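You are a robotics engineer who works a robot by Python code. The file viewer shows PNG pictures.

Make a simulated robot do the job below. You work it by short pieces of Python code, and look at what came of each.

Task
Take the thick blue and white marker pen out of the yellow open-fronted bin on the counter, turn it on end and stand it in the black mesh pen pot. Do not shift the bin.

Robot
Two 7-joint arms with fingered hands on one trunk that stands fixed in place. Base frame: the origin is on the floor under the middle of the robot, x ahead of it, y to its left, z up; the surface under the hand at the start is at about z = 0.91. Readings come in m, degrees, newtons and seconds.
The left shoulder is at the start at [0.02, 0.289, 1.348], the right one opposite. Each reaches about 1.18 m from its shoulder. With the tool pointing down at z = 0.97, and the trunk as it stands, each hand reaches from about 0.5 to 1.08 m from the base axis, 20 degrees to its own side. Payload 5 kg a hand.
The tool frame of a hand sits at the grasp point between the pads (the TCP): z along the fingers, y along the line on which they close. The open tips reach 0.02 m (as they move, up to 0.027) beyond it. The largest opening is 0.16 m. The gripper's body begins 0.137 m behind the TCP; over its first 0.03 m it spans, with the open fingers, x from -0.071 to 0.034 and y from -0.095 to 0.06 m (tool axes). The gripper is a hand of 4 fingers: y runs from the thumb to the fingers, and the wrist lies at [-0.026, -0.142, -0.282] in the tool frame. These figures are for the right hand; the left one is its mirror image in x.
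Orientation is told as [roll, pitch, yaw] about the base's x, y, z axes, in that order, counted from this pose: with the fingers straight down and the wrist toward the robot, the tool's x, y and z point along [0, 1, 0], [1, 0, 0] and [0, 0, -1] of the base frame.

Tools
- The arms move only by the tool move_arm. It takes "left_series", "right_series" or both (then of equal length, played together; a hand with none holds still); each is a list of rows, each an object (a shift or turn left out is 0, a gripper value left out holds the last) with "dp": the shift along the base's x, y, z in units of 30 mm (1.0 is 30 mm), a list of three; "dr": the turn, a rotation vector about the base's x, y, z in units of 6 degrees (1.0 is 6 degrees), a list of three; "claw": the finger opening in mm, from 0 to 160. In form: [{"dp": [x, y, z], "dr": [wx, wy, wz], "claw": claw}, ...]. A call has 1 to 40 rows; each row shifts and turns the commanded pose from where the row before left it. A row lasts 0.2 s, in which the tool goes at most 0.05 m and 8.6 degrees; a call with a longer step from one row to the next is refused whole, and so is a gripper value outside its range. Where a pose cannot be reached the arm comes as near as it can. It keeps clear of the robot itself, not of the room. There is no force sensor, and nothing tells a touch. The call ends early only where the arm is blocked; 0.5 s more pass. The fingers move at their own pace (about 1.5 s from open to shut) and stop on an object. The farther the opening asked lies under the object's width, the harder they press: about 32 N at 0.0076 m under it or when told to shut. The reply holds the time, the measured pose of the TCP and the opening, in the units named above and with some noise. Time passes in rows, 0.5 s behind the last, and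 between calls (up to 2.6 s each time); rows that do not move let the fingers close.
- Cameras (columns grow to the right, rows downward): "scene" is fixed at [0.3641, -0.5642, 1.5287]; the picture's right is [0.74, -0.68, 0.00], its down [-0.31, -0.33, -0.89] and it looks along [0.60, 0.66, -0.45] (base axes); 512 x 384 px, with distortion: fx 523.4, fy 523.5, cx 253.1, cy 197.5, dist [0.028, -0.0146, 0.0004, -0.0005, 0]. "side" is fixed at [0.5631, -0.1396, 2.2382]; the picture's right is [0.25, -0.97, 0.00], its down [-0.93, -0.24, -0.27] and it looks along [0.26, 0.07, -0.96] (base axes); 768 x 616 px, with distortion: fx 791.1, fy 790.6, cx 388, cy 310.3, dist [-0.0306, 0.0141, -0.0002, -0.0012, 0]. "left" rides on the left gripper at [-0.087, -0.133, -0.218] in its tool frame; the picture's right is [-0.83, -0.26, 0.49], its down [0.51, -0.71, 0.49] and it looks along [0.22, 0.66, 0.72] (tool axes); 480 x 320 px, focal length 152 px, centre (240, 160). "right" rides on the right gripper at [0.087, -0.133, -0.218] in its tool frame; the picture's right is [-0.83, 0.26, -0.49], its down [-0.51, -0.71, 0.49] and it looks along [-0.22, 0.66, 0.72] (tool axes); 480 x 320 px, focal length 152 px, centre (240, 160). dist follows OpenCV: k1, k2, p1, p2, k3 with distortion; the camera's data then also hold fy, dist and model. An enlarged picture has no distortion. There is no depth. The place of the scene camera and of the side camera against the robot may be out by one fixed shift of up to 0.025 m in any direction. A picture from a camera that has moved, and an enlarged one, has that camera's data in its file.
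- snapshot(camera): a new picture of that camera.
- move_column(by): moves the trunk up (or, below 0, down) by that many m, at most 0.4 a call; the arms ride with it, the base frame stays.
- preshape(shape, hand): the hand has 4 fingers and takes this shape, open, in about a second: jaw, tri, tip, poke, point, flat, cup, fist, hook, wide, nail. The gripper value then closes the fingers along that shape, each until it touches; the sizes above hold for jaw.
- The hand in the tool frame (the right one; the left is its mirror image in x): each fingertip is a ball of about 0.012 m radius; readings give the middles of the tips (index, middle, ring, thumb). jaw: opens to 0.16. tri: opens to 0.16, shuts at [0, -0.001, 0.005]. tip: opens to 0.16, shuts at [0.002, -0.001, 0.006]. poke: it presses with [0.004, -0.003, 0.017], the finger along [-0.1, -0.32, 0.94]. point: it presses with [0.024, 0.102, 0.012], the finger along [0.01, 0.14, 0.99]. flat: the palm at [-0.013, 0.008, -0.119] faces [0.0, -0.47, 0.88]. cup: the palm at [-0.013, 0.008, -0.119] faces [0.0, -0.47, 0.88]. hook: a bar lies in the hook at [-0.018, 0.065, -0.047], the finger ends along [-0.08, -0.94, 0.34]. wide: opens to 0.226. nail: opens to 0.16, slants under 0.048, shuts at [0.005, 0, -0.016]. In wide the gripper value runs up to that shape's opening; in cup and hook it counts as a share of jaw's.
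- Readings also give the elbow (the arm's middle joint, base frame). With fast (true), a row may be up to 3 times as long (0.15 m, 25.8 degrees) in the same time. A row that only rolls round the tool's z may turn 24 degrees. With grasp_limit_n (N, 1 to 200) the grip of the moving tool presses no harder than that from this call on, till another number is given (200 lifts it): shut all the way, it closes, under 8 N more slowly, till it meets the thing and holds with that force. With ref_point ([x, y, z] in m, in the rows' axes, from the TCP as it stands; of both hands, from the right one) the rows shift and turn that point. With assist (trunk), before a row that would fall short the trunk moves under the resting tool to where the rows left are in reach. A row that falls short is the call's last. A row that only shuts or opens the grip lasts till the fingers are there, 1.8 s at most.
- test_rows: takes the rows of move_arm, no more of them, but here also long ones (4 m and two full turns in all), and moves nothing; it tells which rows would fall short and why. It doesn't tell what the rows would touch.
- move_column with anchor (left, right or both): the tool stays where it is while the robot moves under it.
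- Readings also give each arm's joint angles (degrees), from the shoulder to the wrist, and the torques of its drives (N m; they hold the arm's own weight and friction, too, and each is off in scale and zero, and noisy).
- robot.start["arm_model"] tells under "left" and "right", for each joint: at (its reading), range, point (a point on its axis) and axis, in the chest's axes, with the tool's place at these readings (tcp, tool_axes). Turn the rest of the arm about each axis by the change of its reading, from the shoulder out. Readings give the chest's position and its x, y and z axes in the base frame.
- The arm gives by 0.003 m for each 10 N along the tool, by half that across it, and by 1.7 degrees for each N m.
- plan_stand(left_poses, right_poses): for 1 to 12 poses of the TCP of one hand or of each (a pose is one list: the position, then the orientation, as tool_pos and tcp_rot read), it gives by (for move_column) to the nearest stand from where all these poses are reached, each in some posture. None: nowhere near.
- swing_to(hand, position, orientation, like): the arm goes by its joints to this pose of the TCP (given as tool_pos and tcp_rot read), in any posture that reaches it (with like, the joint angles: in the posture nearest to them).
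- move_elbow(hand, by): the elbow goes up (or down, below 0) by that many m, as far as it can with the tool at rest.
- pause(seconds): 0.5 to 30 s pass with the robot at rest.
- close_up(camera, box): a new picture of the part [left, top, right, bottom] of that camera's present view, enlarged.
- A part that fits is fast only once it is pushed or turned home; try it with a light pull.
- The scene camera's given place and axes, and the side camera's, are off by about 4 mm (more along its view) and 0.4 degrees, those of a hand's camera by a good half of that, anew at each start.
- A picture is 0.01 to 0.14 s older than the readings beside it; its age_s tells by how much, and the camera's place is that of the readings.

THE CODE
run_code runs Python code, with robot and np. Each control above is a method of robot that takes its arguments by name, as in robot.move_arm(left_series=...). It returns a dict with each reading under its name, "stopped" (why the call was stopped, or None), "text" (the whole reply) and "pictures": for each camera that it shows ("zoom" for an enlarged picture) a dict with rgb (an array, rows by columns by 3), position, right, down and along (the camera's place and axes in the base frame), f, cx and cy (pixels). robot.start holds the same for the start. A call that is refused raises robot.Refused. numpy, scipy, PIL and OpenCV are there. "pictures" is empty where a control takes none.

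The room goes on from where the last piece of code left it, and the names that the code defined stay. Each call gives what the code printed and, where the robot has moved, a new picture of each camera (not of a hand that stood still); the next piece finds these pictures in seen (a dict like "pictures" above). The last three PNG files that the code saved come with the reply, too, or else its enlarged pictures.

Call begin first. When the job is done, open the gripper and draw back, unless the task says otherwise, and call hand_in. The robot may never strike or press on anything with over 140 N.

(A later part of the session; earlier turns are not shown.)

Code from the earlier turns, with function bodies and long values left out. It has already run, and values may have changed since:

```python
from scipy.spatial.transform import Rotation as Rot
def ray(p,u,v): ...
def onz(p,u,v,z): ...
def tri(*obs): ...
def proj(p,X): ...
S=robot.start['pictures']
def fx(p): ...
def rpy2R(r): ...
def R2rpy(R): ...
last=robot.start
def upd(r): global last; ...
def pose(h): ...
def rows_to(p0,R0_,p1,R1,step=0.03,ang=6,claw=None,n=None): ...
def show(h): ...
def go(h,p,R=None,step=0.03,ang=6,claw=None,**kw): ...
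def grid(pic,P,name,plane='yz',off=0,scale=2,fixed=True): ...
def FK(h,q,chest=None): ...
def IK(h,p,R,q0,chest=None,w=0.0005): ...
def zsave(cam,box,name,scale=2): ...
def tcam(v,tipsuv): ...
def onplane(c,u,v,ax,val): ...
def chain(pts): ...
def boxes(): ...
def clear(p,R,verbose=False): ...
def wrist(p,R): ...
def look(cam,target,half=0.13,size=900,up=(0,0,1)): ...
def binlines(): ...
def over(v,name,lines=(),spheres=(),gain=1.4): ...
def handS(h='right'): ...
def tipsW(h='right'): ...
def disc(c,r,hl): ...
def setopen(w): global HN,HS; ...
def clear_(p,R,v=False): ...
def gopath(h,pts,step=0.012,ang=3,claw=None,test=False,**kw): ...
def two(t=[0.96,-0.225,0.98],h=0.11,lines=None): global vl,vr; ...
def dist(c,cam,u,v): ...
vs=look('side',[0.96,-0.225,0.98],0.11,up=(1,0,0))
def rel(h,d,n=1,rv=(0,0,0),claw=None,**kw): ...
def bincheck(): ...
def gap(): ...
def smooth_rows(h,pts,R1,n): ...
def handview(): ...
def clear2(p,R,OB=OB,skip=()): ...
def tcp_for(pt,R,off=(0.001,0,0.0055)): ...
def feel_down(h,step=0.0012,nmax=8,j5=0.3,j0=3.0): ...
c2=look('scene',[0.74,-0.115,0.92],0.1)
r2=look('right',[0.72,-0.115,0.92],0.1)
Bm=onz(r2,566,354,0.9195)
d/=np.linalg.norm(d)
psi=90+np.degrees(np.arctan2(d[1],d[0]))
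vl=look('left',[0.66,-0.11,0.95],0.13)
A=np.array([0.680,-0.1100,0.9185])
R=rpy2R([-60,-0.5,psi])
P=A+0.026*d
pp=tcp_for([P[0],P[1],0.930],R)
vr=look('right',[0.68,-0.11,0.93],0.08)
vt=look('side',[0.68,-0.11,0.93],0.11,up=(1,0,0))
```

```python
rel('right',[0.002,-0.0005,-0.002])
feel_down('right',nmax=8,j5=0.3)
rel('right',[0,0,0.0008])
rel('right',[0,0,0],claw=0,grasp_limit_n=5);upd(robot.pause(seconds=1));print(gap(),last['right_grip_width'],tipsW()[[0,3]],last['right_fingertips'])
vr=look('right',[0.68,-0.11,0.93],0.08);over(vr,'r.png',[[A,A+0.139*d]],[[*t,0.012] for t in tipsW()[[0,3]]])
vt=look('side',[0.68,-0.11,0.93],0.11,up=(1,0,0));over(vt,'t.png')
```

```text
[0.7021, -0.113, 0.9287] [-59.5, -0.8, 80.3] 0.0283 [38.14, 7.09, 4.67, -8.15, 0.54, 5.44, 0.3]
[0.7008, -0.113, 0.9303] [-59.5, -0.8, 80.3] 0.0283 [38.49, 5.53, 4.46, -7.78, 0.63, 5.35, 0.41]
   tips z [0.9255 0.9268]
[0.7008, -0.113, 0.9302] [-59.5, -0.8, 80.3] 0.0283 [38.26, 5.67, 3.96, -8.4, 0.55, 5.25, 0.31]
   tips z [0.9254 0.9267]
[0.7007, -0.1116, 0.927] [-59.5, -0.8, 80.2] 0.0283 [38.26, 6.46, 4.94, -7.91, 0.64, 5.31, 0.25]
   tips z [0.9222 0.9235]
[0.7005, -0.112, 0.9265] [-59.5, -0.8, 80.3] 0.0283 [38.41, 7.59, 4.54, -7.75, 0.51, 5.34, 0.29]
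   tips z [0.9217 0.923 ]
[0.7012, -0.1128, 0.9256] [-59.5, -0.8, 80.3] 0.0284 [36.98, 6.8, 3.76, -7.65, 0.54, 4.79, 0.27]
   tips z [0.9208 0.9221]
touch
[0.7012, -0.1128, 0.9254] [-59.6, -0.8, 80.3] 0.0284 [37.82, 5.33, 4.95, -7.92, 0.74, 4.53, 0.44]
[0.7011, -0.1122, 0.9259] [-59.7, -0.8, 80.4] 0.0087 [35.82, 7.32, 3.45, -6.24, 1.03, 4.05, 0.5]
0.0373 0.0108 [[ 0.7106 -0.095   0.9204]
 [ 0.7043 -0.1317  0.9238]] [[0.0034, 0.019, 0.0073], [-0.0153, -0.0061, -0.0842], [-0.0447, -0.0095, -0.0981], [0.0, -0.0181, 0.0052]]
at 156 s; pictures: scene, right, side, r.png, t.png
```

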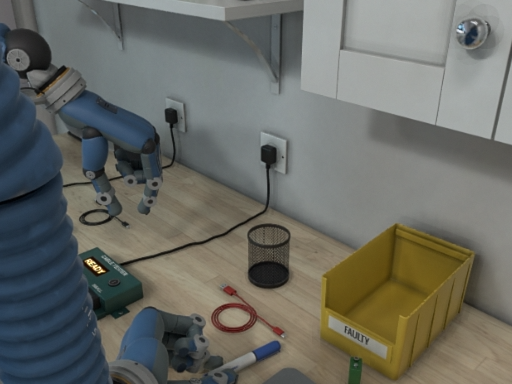

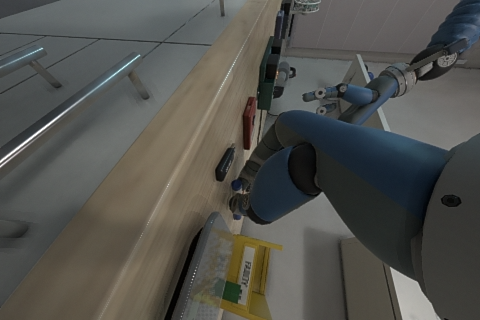

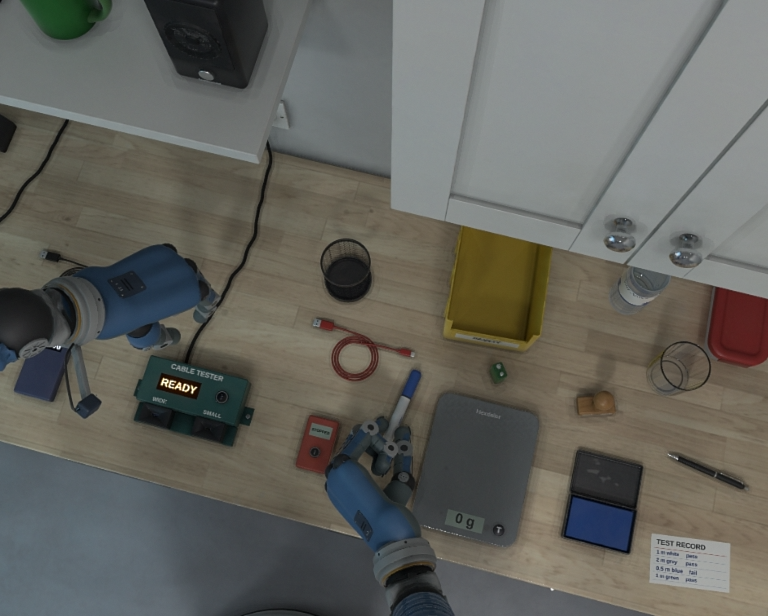

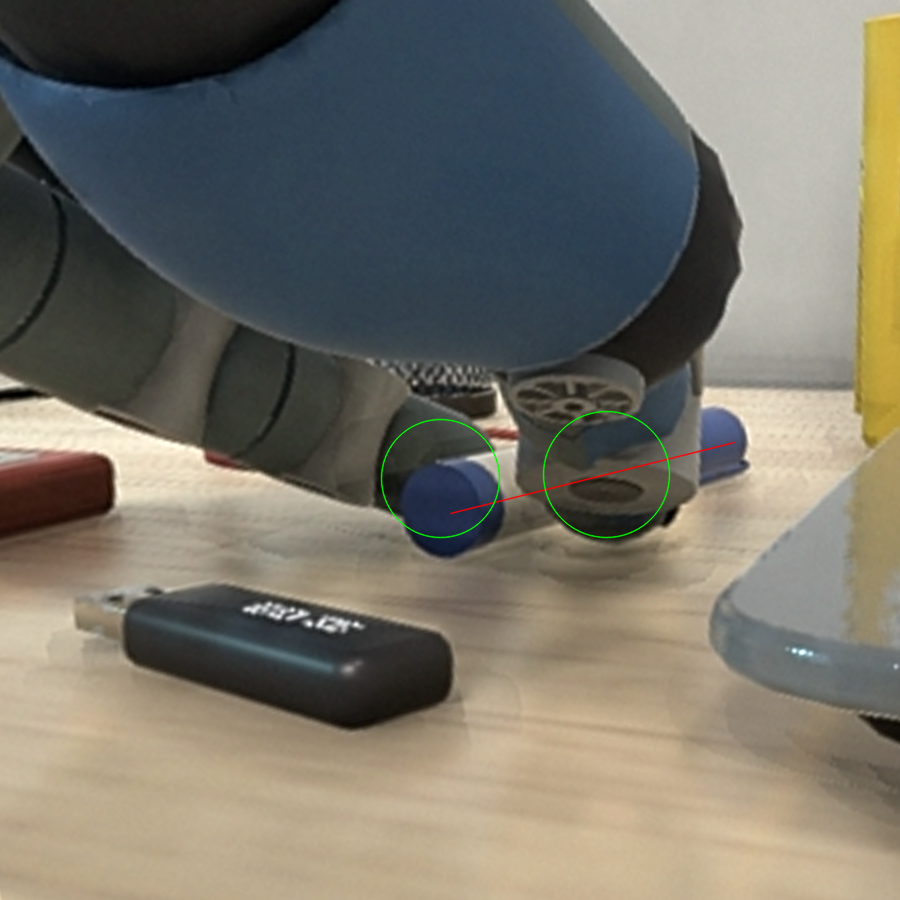

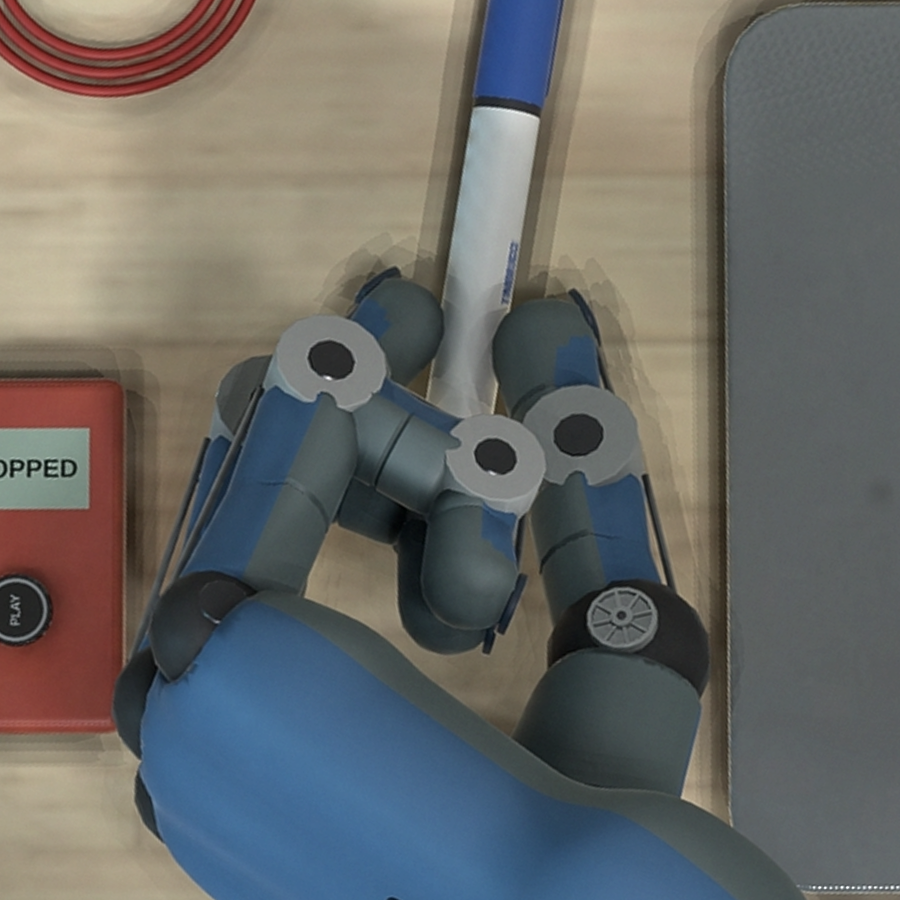

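```python
rel('right',[0,0,0.022],5);print(gap(),last['right_fingertips'])
c1=look('side',[0.74,-0.12,0.94],0.09,up=(1,0,0))
l1=look('left',[0.75,-0.12,0.94],0.09);over(l1,'l1.png')
rows=[]
for k in range(2):
    for dd in ([0,0.01,0],[0,0.01,0.005],[0,-0.01,-0.005],[0,-0.01,0]): rows.append({'dp':[x/0.03 for x in dd]})
upd(robot.move_arm(right_series=rows));print(gap(),last['right_fingertips'])
upd(robot.pause(seconds=3));print(gap(),last['right_fingertips'])
l2=look('left',[0.75,-0.12,0.94],0.09);over(l2,'l2.png')
vr=look('right',[0.68,-0.11,0.95],0.08);over(vr,'r.png',[],[[*t,0.012] for t in tipsW()[[0,3]]])
```

```text
[0.7019, -0.1141, 0.9467] [-59.5, -0.8, 80.4] 0.0087 [38.33, 7.59, 4.42, -8.01, 0.69, 5.43, 0.37]
0.0373 [[0.0034, 0.019, 0.0073], [-0.0153, -0.0061, -0.0842], [-0.0448, -0.0091, -0.0976], [0.0, -0.0181, 0.0052]]
0.0373 [[0.0034, 0.019, 0.0073], [-0.0153, -0.0061, -0.0842], [-0.0448, -0.0091, -0.0976], [0.0, -0.0181, 0.0052]]
0.0373 [[0.0034, 0.019, 0.0073], [-0.0153, -0.0061, -0.0842], [-0.0448, -0.0091, -0.0976], [0.0, -0.0181, 0.0052]]
at 163 s; pictures: scene, right, side, l1.png, l2.png, r.png
```

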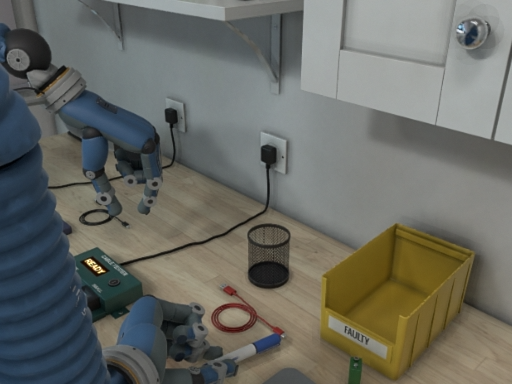

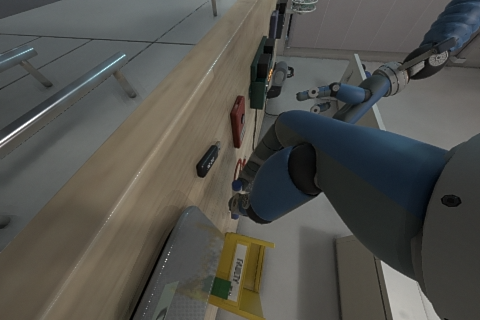

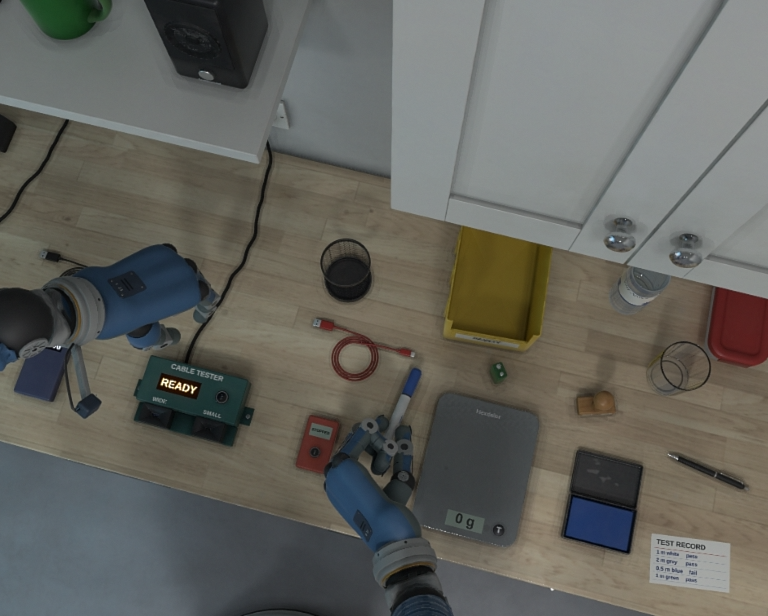

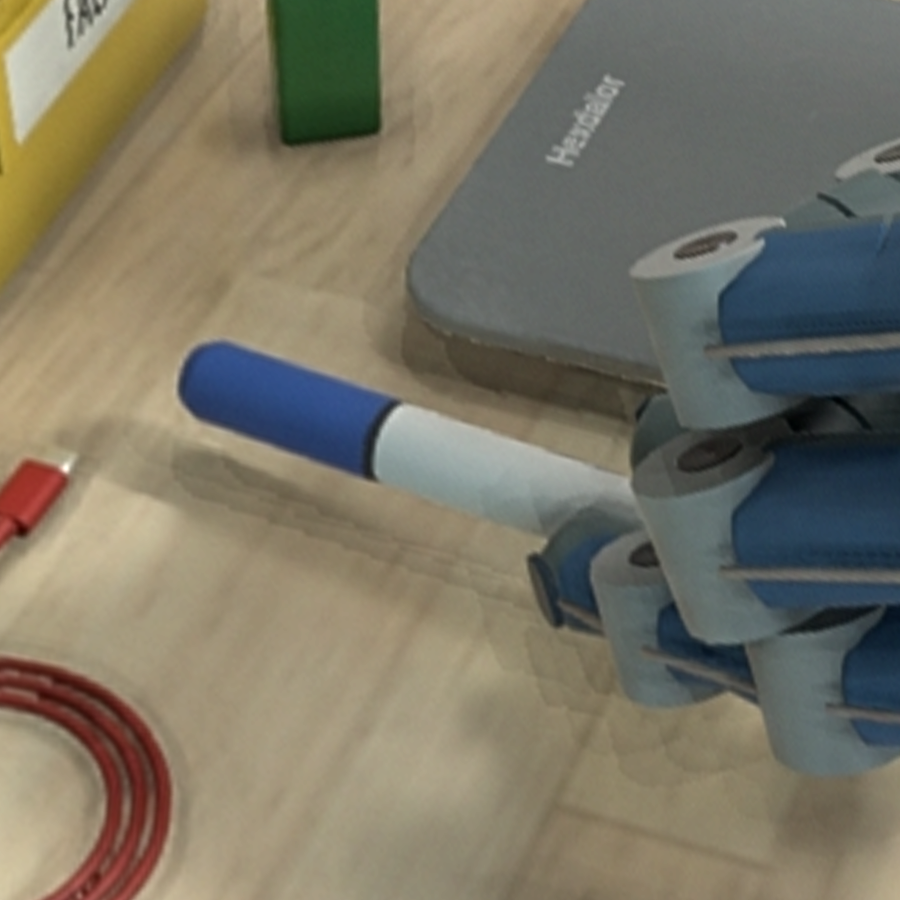

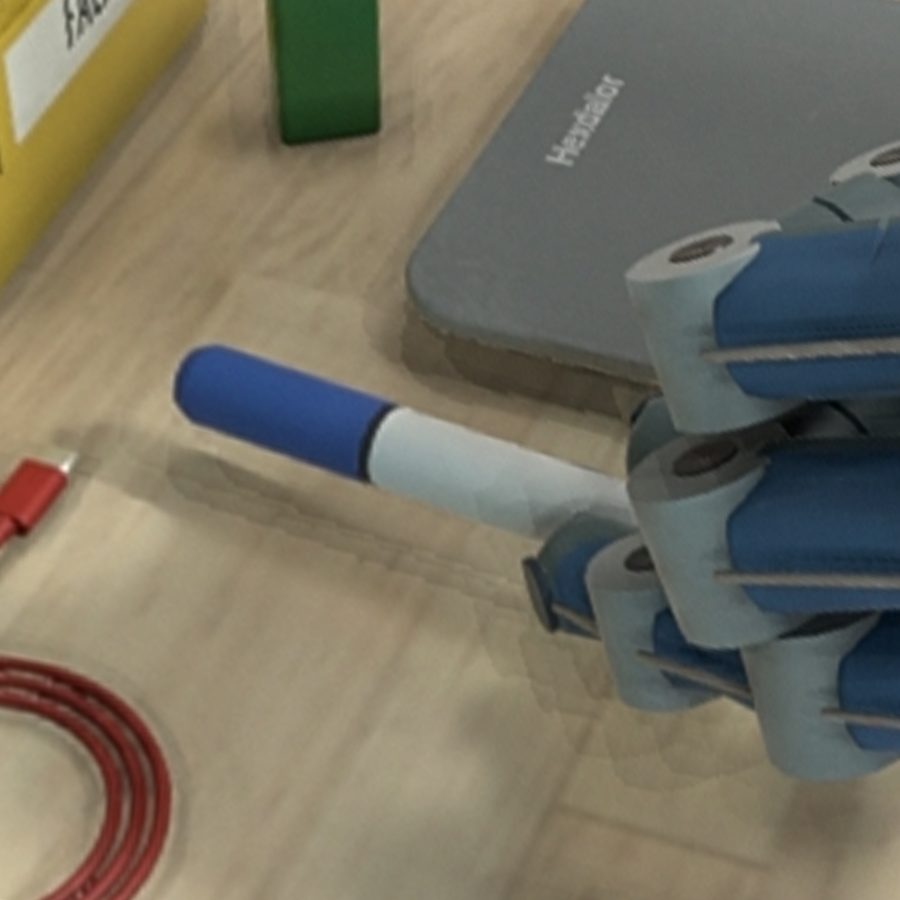

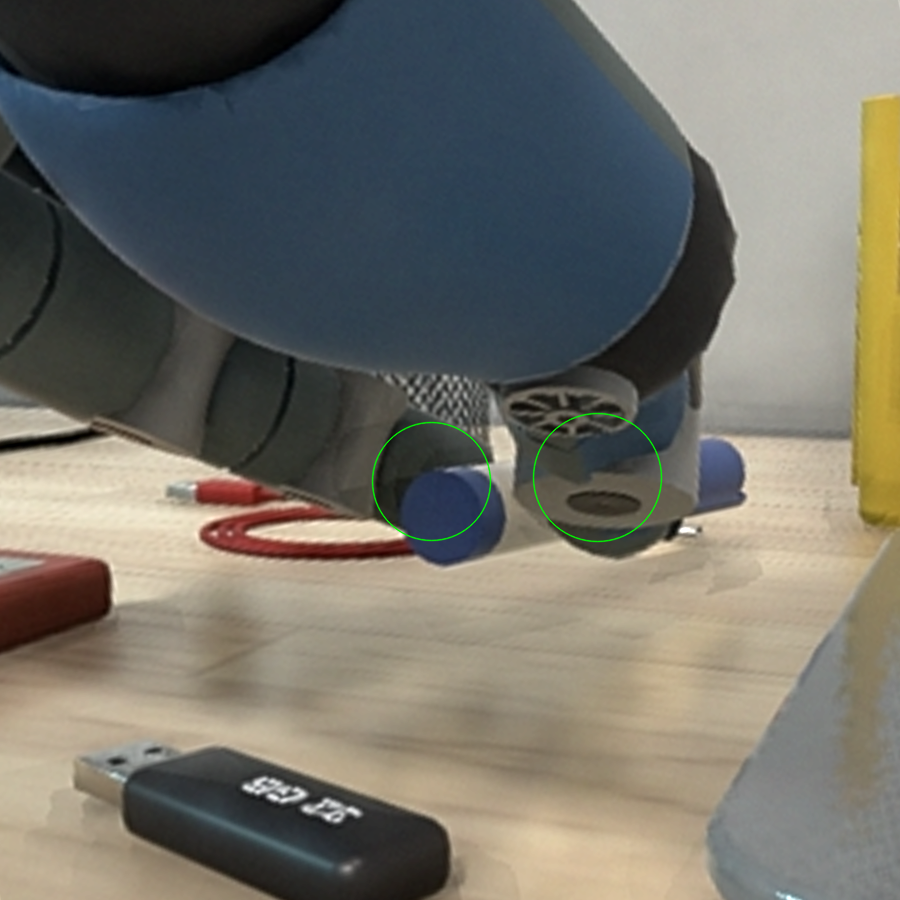

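```python
Rg=rpy2R([-59.7,-0.8,80.4]);pg=np.array([0.7011,-0.1122,0.9259])
mA=Rg.T@(np.array([0.680,-0.1095,0.9175])-pg);mB=Rg.T@(np.array([0.817,-0.1325,0.9185])-pg);print(mA,mB)
setopen(0.012)
RP=rpy2R([30,0,-25]);m=RP@(mB-mA);m/=np.linalg.norm(m)
ax=np.cross(m,[0,0,-1]);RP=Rot.from_rotvec(ax/np.linalg.norm(ax)*np.arcsin(np.linalg.norm(ax))).as_matrix()@RP;print(R2rpy(RP))
gopath('left',[([0.866,0.33,1.06],rpy2R([0,0,-15]))],step=0.03,ang=5)
rel('right',[0,0,0.05],5)
rows,X,Rs=smooth_rows('right',[[0.72,-0.09,1.05],[0.76,-0.05,1.10]],RP,34)
for p,R in list(zip(X,Rs))[::3]:
    print(p,R2rpy(R).round(0),'bin/cab',clear(p,R),'low',min(v[0] for v in clear2(p,R).values()),'cap',p+R@mB)
print(max(np.linalg.norm(r['dr'])*6 for r in rows))
print(robot.test_rows(right_series=rows)['text'])
```

```text
[ 0.018  -0.001  -0.0141] [-0.053  -0.0008  0.1053]
[ 30.7114   0.0756 -24.9995]
left t 164.6 pos [0.8671, 0.3278, 1.0579] rot [-0.5, 0.2, -14.8] w 0.027 
 q [127.2, 32.9, 37.2, 75.7, -58.1, -35.7, 11.6] elbow [0.3453, 0.5138, 1.4499] 
 tips [[-0.0019, 0.0263, 0.0062], [0.0165, -0.0048, -0.0731], [0.0456, -0.0111, -0.0869], [0.0002, -0.0279, 0.0052]] 
 tq [49.23, -10.47, 19.4, -16.35, -0.37, 3.86, 0.46] chest [0.0106, 0.0027, 1.2365]
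[0.7013, -0.1145, 0.9963] [-59.6, -0.7, 80.4] 0.0086 [36.67, 7.24, 4.63, -10.97, 0.91, 5.3, 0.33]
[ 0.7013 -0.1145  0.9963] [-60.  -1.  80.] bin/cab 0.1632 low 0.0615 cap [ 0.8172 -0.1348  0.9887]
[ 0.702  -0.1135  0.9987] [-58.  -2.  79.] bin/cab 0.1634 low 0.0636 cap [ 0.8171 -0.1367  0.9886]
[ 0.7039 -0.1107  1.0057] [-55.  -6.  74.] bin/cab 0.164 low 0.0698 cap [ 0.8163 -0.1415  0.988 ]
[ 0.7071 -0.1062  1.0166] [-48. -12.  66.] bin/cab 0.1615 low 0.0802 cap [ 0.8133 -0.1471  0.9859]
[ 0.7116 -0.1001  1.0304] [-38. -19.  54.] bin/cab 0.1569 low 0.0944 cap [ 0.8068 -0.1501  0.9819]
[ 0.7177 -0.0926  1.0454] [-24. -23.  39.] bin/cab 0.1516 low 0.1119 cap [ 0.7969 -0.1465  0.9767]
[ 0.7257 -0.0838  1.0598] [ -9. -23.  22.] bin/cab 0.1471 low 0.1211 cap [ 0.7857 -0.1341  0.9717]
[ 0.7349 -0.0743  1.0726] [  5. -20.   6.] bin/cab 0.1439 low 0.1289 cap [ 0.7756 -0.1139  0.9693]
[ 0.7441 -0.0653  1.0833] [ 16. -14.  -7.] bin/cab 0.1363 low 0.1386 cap [ 0.7684 -0.09    0.9706]
[ 0.7518 -0.0578  1.0916] [ 24.  -8. -16.] bin/cab 0.1307 low 0.1486 cap [ 0.7645 -0.0675  0.9747]
[ 0.7573 -0.0526  1.0972] [ 29.  -3. -22.] bin/cab 0.1277 low 0.1564 cap [ 0.763  -0.0508  0.9794]
[ 0.7598 -0.0502  1.0998] [ 31.  -0. -25.] bin/cab 0.1265 low 0.1604 cap [ 0.7626 -0.0427  0.9822]
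5.951971399894704
every row is in reach
right fingertips at the last pose, as now bent (base frame): [[0.781, -0.052, 1.097], [0.731, -0.097, 1.167], [0.715, -0.125, 1.162], [0.745, -0.039, 1.097]]
at 166 s; pictures: scene, right, left, side
```

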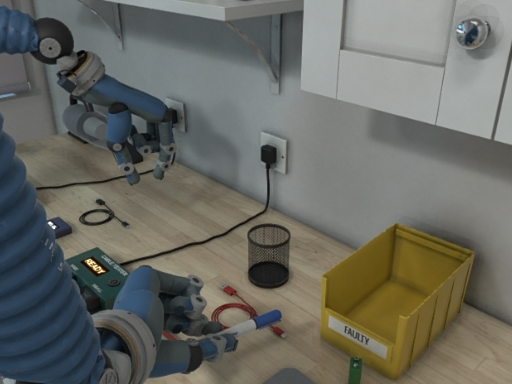

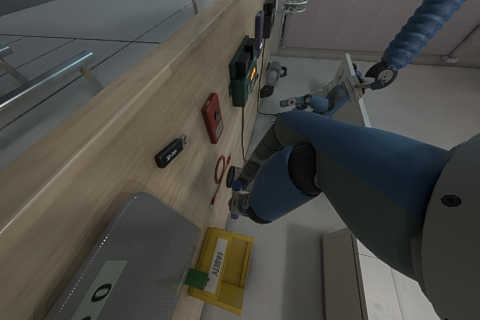

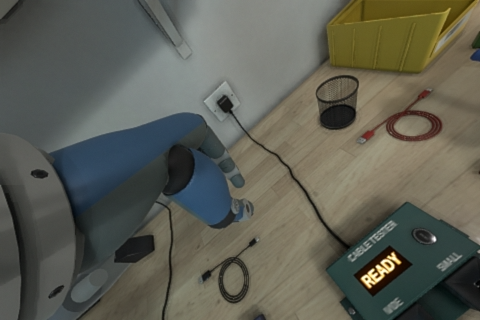

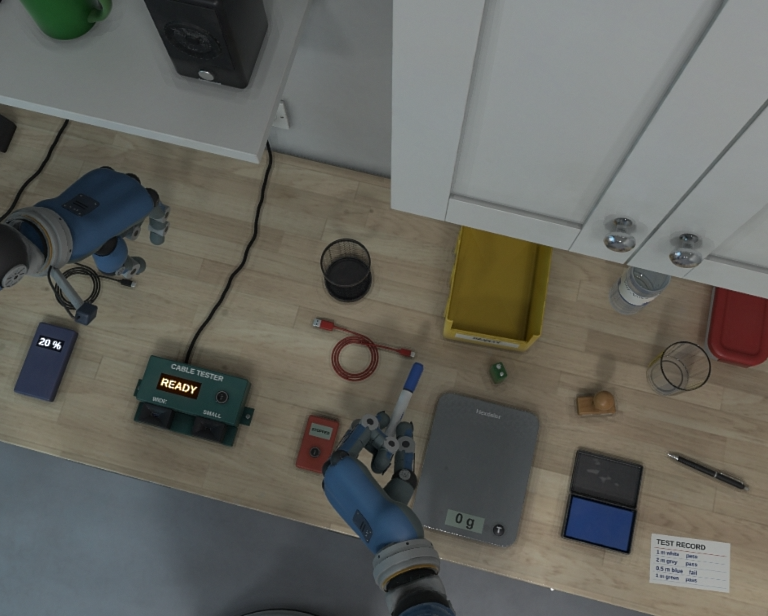

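```python
PL=look('left',[0.939,0.024,0.96],0.075);over(PL,'pl.png')
PS=look('side',[0.939,0.024,0.96],0.075,up=(1,0,0));over(PS,'ps.png')
PC=look('scene',[0.939,0.024,0.96],0.075);over(PC,'pc.png')
upd(robot.move_arm(right_series=rows));show('right');print(gap())
```

```text
right t 173.8 pos [0.76, -0.0502, 1.1011] rot [30.3, -0.2, -25.1] w 0.0096 
 q [151.5, -3.7, 16.8, 108.7, 64.8, 9.9, -18.5] elbow [0.261, -0.2508, 1.6152] 
 tips [[0.0034, 0.019, 0.0073], [-0.0153, -0.0061, -0.0842], [-0.0441, -0.0087, -0.0957], [0.0003, -0.0178, 0.0047]] 
 tq [39.33, 9.11, 5.3, -19.41, -0.23, 2.27, 0.0] chest [0.0111, 0.0025, 1.2375]
0.037
at 174 s; pictures: scene, right, side, pl.png, ps.png, pc.png
```

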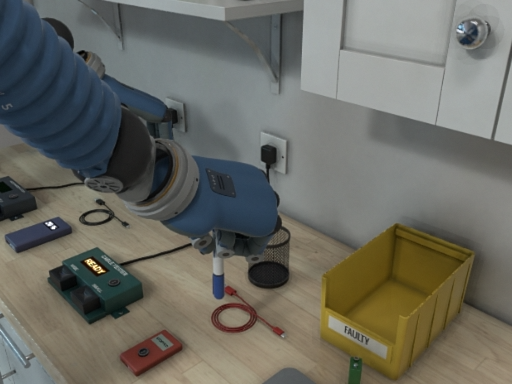

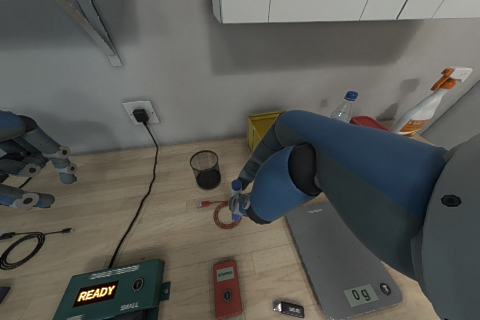

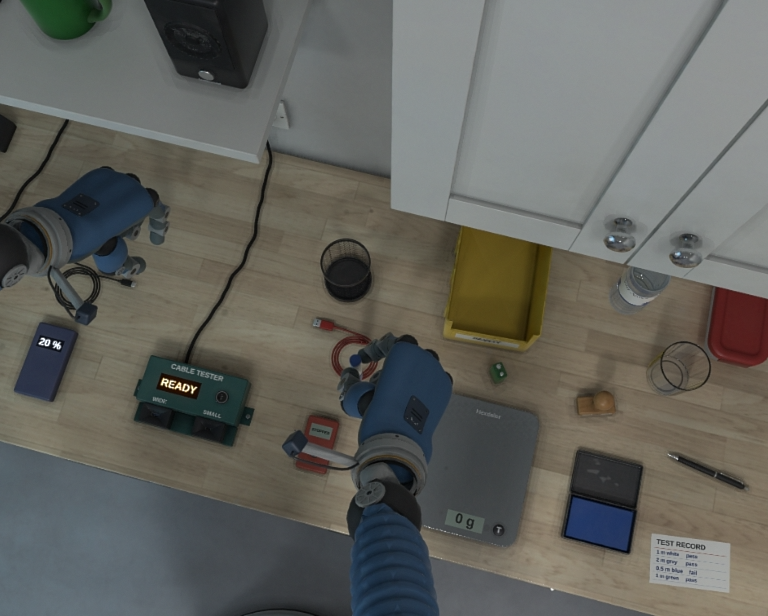

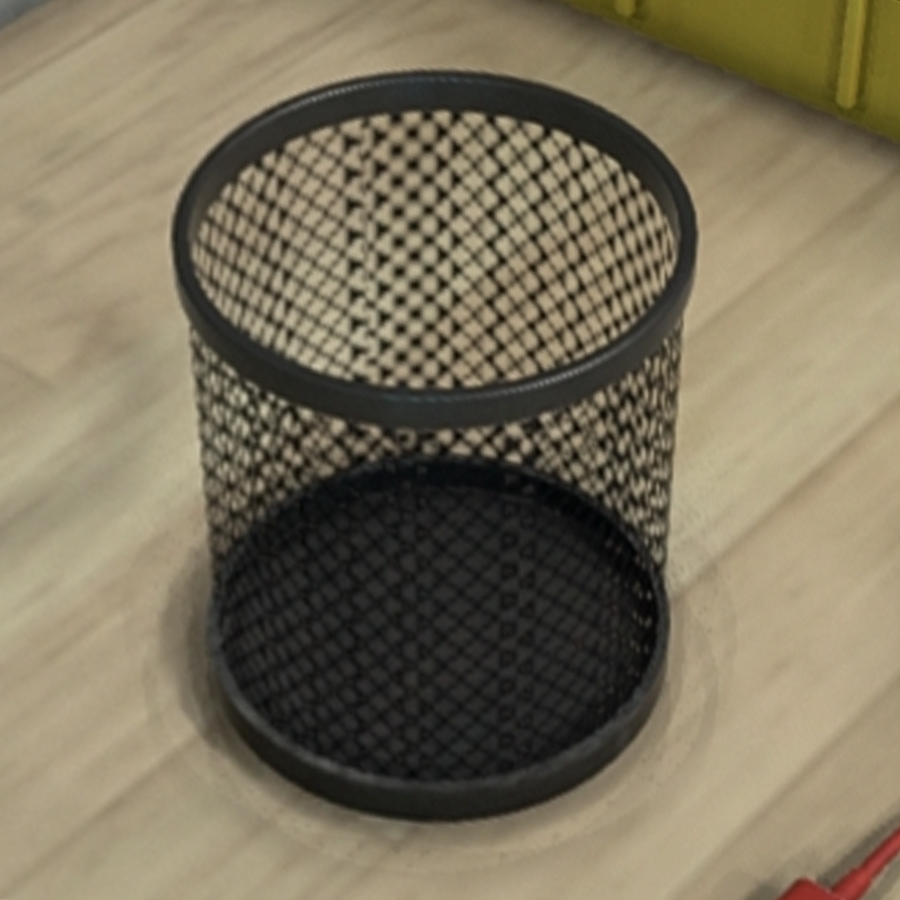

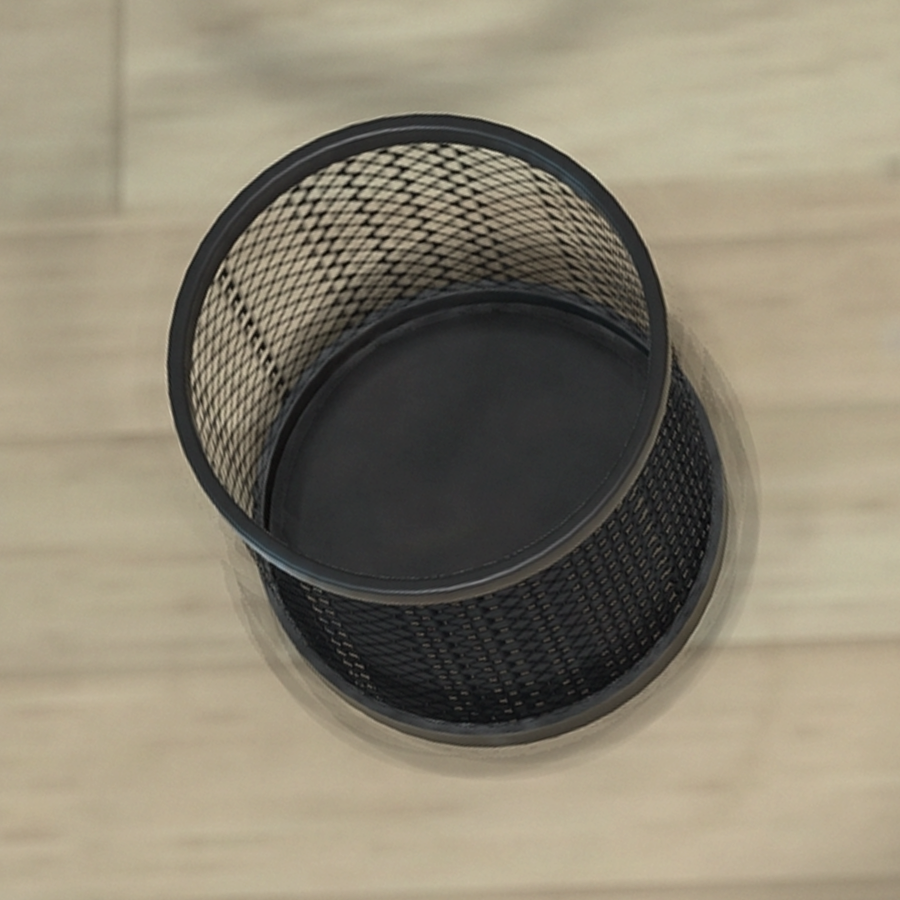

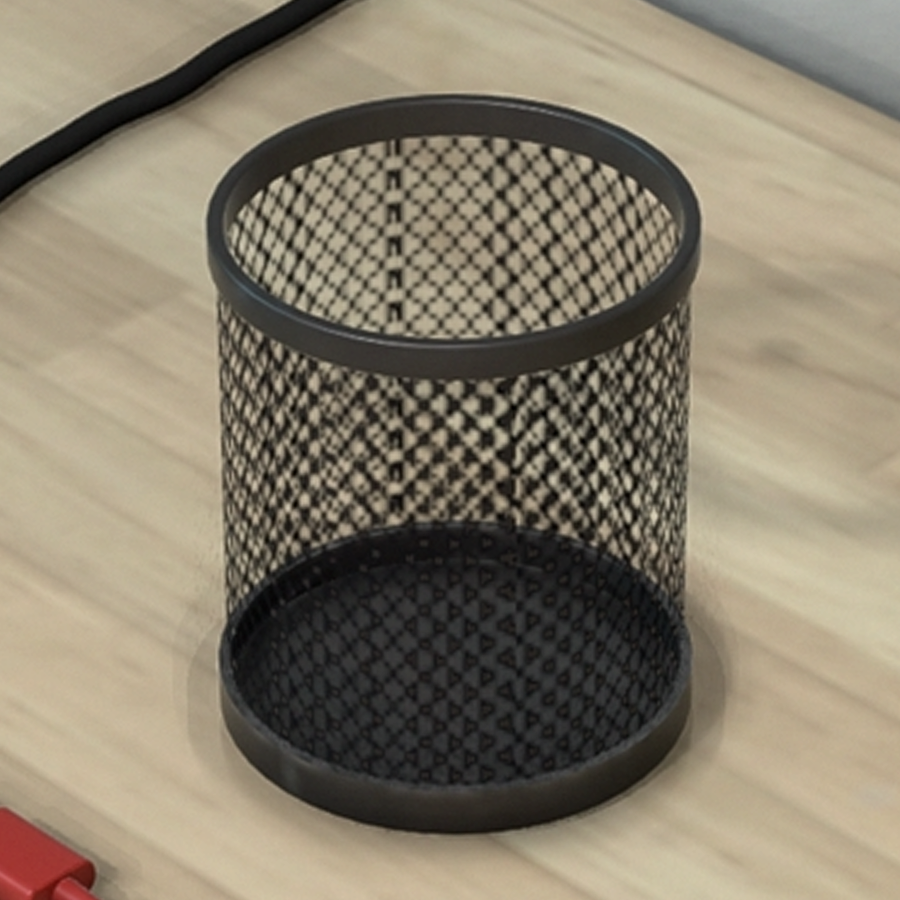

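```python
C,e=tri((PL,435,233),(PS,418,355),(PC,455,221));print('rim',C,e,'base',tri((PL,437,655),(PC,456,690)))
print('R',np.linalg.norm(onz(PS,167,365,C[2])-onz(PS,669,345,C[2]))/2)
print('cab corner',tri((fx(seen['scene']),301,90),(fx(seen['side']),391,209),(seen['right'],222,23)),'rear of side',tri((seen['right'],213,13),(S['left'],263,32)))
def vert(R):
    m=R@(mB-mA);m/=np.linalg.norm(m);ax=np.cross(m,[0,0,-1])
    return Rot.from_rotvec(ax/np.linalg.norm(ax)*np.arcsin(np.linalg.norm(ax))).as_matrix()@R
CAB={'cab':([0.918,-0.8,1.295],[1.2,-0.045,2]),'shelf':([0.895,0.09,1.37],[1.2,0.8,1.41]),'bin':([0.87,-0.31,0.9],[1.12,-0.135,1.037])}
for yw in [-25,-40]:
  for lean in [0,10,20]:
    R=Rot.from_euler('y',-lean,degrees=True).as_matrix()@vert(rpy2R([30,0,yw]))
    p=np.array([C[0],C[1],1.025])-R@mB
    q,e=IK('right',p,R,np.array(last['right_joint angles']))
    print(yw,lean,p,clear2(p,R,CAB),q.round(0),round(e,3))
vc=look('scene',pose('right')[0]-[0,0,0.05],0.09);p,R=pose('right');over(vc,'c.png',[[p+R@mA,p+R@mB]])
vl=look('side',pose('right')[0],0.07,up=(1,0,0));over(vl,'l.png',[[p+R@mA,p+R@mB]])
```

```text
rim [0.9414 0.0238 1.0041] [0.0009, 0.0007, 0.0011] base (array([0.9413, 0.0251, 0.9091]), [0.0002, 0.0002])
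R 0.04094585146418017
cab corner (array([ 0.9268, -0.0536,  1.3007]), [0.0046, 0.002, 0.0049]) rear of side (array([ 1.1161, -0.0487,  1.3054]), [0.0, 0.0])
-25 0 [0.9388 0.016  1.1426] {'cab': (-0.004, 'palm'), 'shelf': (0.0802, 'cam'), 'bin': (0.1341, 'ring')} [133. -23.  -7.  66.  33. -22.  31.] 0.0
-25 10 [0.9184 0.016  1.1404] {'cab': (0.0126, 'palm'), 'shelf': (0.1359, 'cam'), 'bin': (0.134, 'ring')} [139. -19.   5.  81.  71.   1. -14.] 0.0
-25 20 [0.8987 0.016  1.1346] {'cab': (0.0439, 'index'), 'shelf': (0.1634, 'palm'), 'bin': (0.1286, 'ring')} [135.  -1.  27.  92.  39.  30.  -5.] 0.0
-40 0 [0.9368 0.0169 1.1426] {'cab': (0.0051, 'palm'), 'shelf': (0.0598, 'cam'), 'bin': (0.1342, 'ring')} [127.  -2.  38.  66. 103.  43. -64.] 0.0
-40 10 [0.9165 0.0169 1.14  ] {'cab': (0.026, 'palm'), 'shelf': (0.1198, 'cam'), 'bin': (0.1299, 'ring')} [136. -11.  22.  81.  88.  28. -32.] 0.0
-40 20 [0.8969 0.0169 1.134 ] {'cab': (0.061, 'index'), 'shelf': (0.1694, 'palm'), 'bin': (0.1217, 'ring')} [138. -13.  21.  91.  57.  34.   3.] 0.0
at 174 s; pictures: c.png, l.png
```

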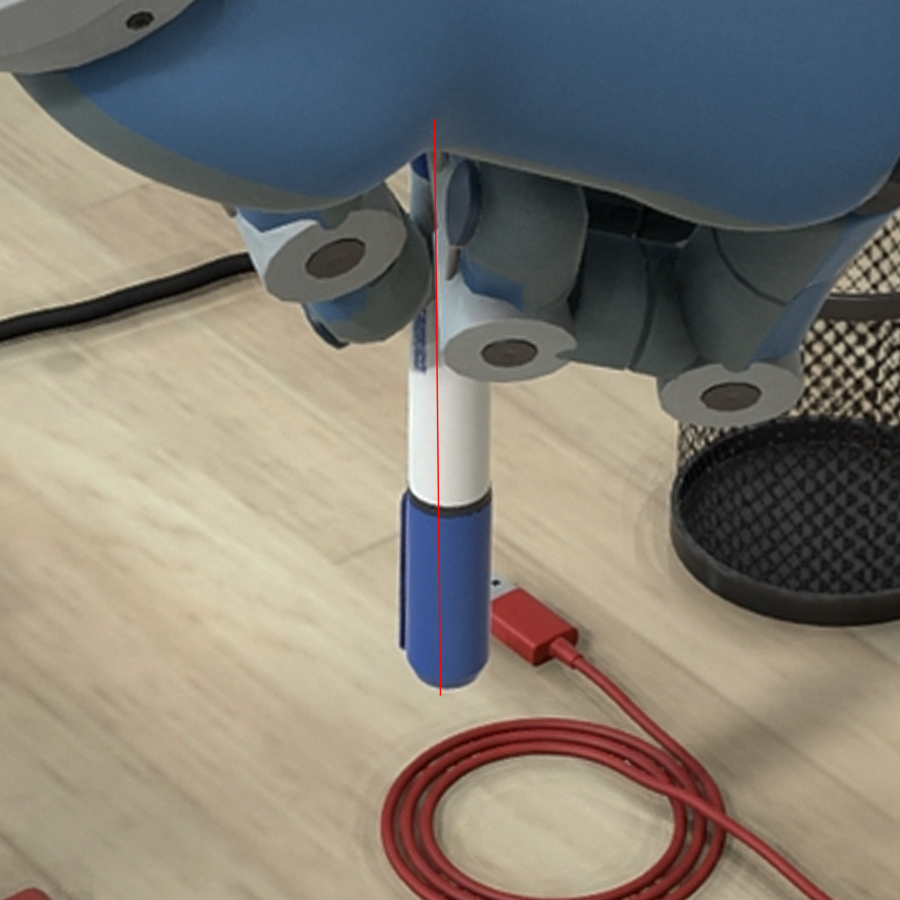

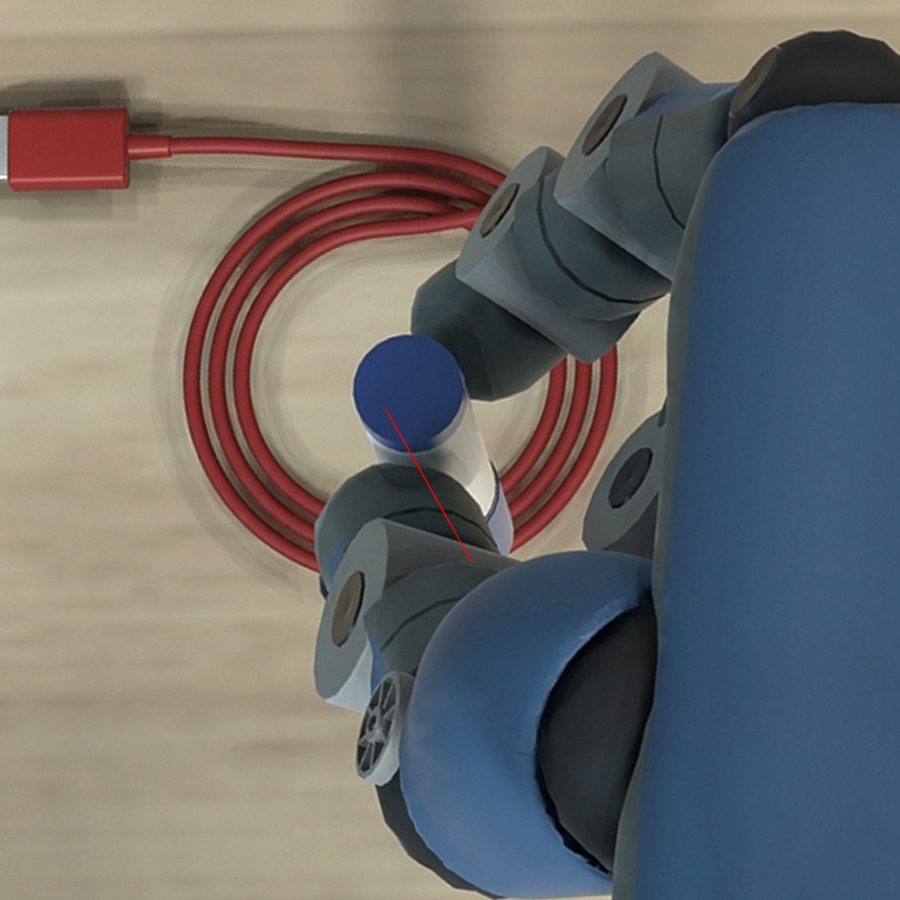

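```python
mB=mB+np.array([-0.001,0.002,-0.002]);mA=mA+np.array([-0.001,0.002,-0.002])
RV=vert(rpy2R([30,0,-30]))
def potpose(cap,lean,head):
    up=np.array([np.cos(np.radians(head)),np.sin(np.radians(head)),0]);ax=np.cross([0,0,1],up)
    R=Rot.from_rotvec(ax*np.radians(lean)).as_matrix()@RV
    return np.array(cap)-R@mB,R
seq=[potpose([0.936,0.024,1.028],22,180),potpose([0.943,0.024,0.99],17,180),potpose([0.943,0.022,0.96],8,175),potpose([0.938,0.016,0.94],4,70),potpose([0.934,0.011,0.925],10,60)]
for p,R in seq: print(p,R2rpy(R).round(0),clear2(p,R,CAB))
p1,R1=seq[0]
rows,X,Rs=smooth_rows('right',[[0.81,-0.005,1.135],p1],R1,20)
for p,R in list(zip(X,Rs))[::2]: print(p,min(v[0] for v in clear2(p,R,CAB).values()),'cap',p+R@mB)
print(robot.test_rows(right_series=rows)['text'])
upd(robot.move_arm(right_series=rows));show('right');print(gap())
def potviews(t=[0.935,0.02,1.0],h=0.11):
    global vl,vc,vs,vr
    p,R=pose('right');L=[[p+R@mA,p+R@mB]]
    vl=look('left',t,h);over(vl,'l.png',L)
    vr=look('right',t,h*0.8);over(vr,'r.png',L)
    vs=look('side',t,h*0.8,up=(1,0,0));over(vs,'s.png',L)
potviews()
```

```text
[0.8886 0.019  1.1344] [ 42. -19. -32.] {'cab': (0.0599, 'index'), 'shelf': (0.1681, 'palm'), 'bin': (0.1275, 'ring')}
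[0.9051 0.019  1.1001] [ 39. -15. -31.] {'cab': (0.0678, 'palm'), 'shelf': (0.1823, 'palm'), 'bin': (0.0981, 'ring')}
[0.9228 0.0184 1.0748] [ 34.  -7. -30.] {'cab': (0.0757, 'palm'), 'shelf': (0.1388, 'cam'), 'bin': (0.0786, 'ring')}
[0.9367 0.0187 1.0565] [ 27.  -1. -30.] {'cab': (0.0762, 'palm'), 'shelf': (0.0951, 'cam'), 'bin': (0.07, 'ring')}
[0.9401 0.0236 1.0407] [ 21.   0. -30.] {'cab': (0.0877, 'palm'), 'shelf': (0.0912, 'cam'), 'bin': (0.0713, 'ring')}
[ 0.76   -0.0502  1.1011] 0.1169 cap [ 0.7638 -0.0459  0.9847]
[ 0.7623 -0.0476  1.1033] 0.1182 cap [ 0.7672 -0.0432  0.9869]
[ 0.769  -0.0401  1.1094] 0.122 cap [ 0.7771 -0.0356  0.9932]
[ 0.7797 -0.0288  1.1186] 0.125 cap [ 0.7927 -0.024   1.0028]
[ 0.7943 -0.0157  1.1284] 0.1145 cap [ 0.8135 -0.0107  1.0136]
[ 0.8127 -0.0035  1.1357] 0.1018 cap [0.8388 0.0016 1.0222]
[0.8342 0.0055 1.1384] 0.0883 cap [0.867  0.0107 1.0267]
[0.8554 0.0117 1.1379] 0.076 cap [0.8942 0.0169 1.0281]
[0.8731 0.0158 1.1362] 0.0669 cap [0.9165 0.0209 1.0282]
[0.8846 0.0182 1.1349] 0.0615 cap [0.931  0.0232 1.028 ]
[0.8886 0.019  1.1344] 0.0599 cap [0.936 0.024 1.028]
every row is in reach
right fingertips at the last pose, as now bent (base frame): [[0.909, 0.016, 1.138], [0.834, -0.026, 1.182], [0.819, -0.051, 1.17], [0.877, 0.032, 1.126]]
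right t 178.3 pos [0.8879, 0.0201, 1.1331] rot [42.4, -18.3, -31.7] w 0.0097 
 q [136.0, -1.8, 29.0, 96.2, 40.3, 38.5, -1.4] elbow [0.3526, -0.2579, 1.5431] 
 tips [[0.0034, 0.019, 0.0073], [-0.0153, -0.0061, -0.0842], [-0.0441, -0.0087, -0.0957], [0.0003, -0.0178, 0.0047]] 
 tq [46.72, 9.74, 9.73, -18.48, -1.83, 4.13, 0.05] chest [0.0104, 0.0026, 1.2362]
0.037
at 178 s; pictures: scene, right, side, l.png, r.png, s.png
```

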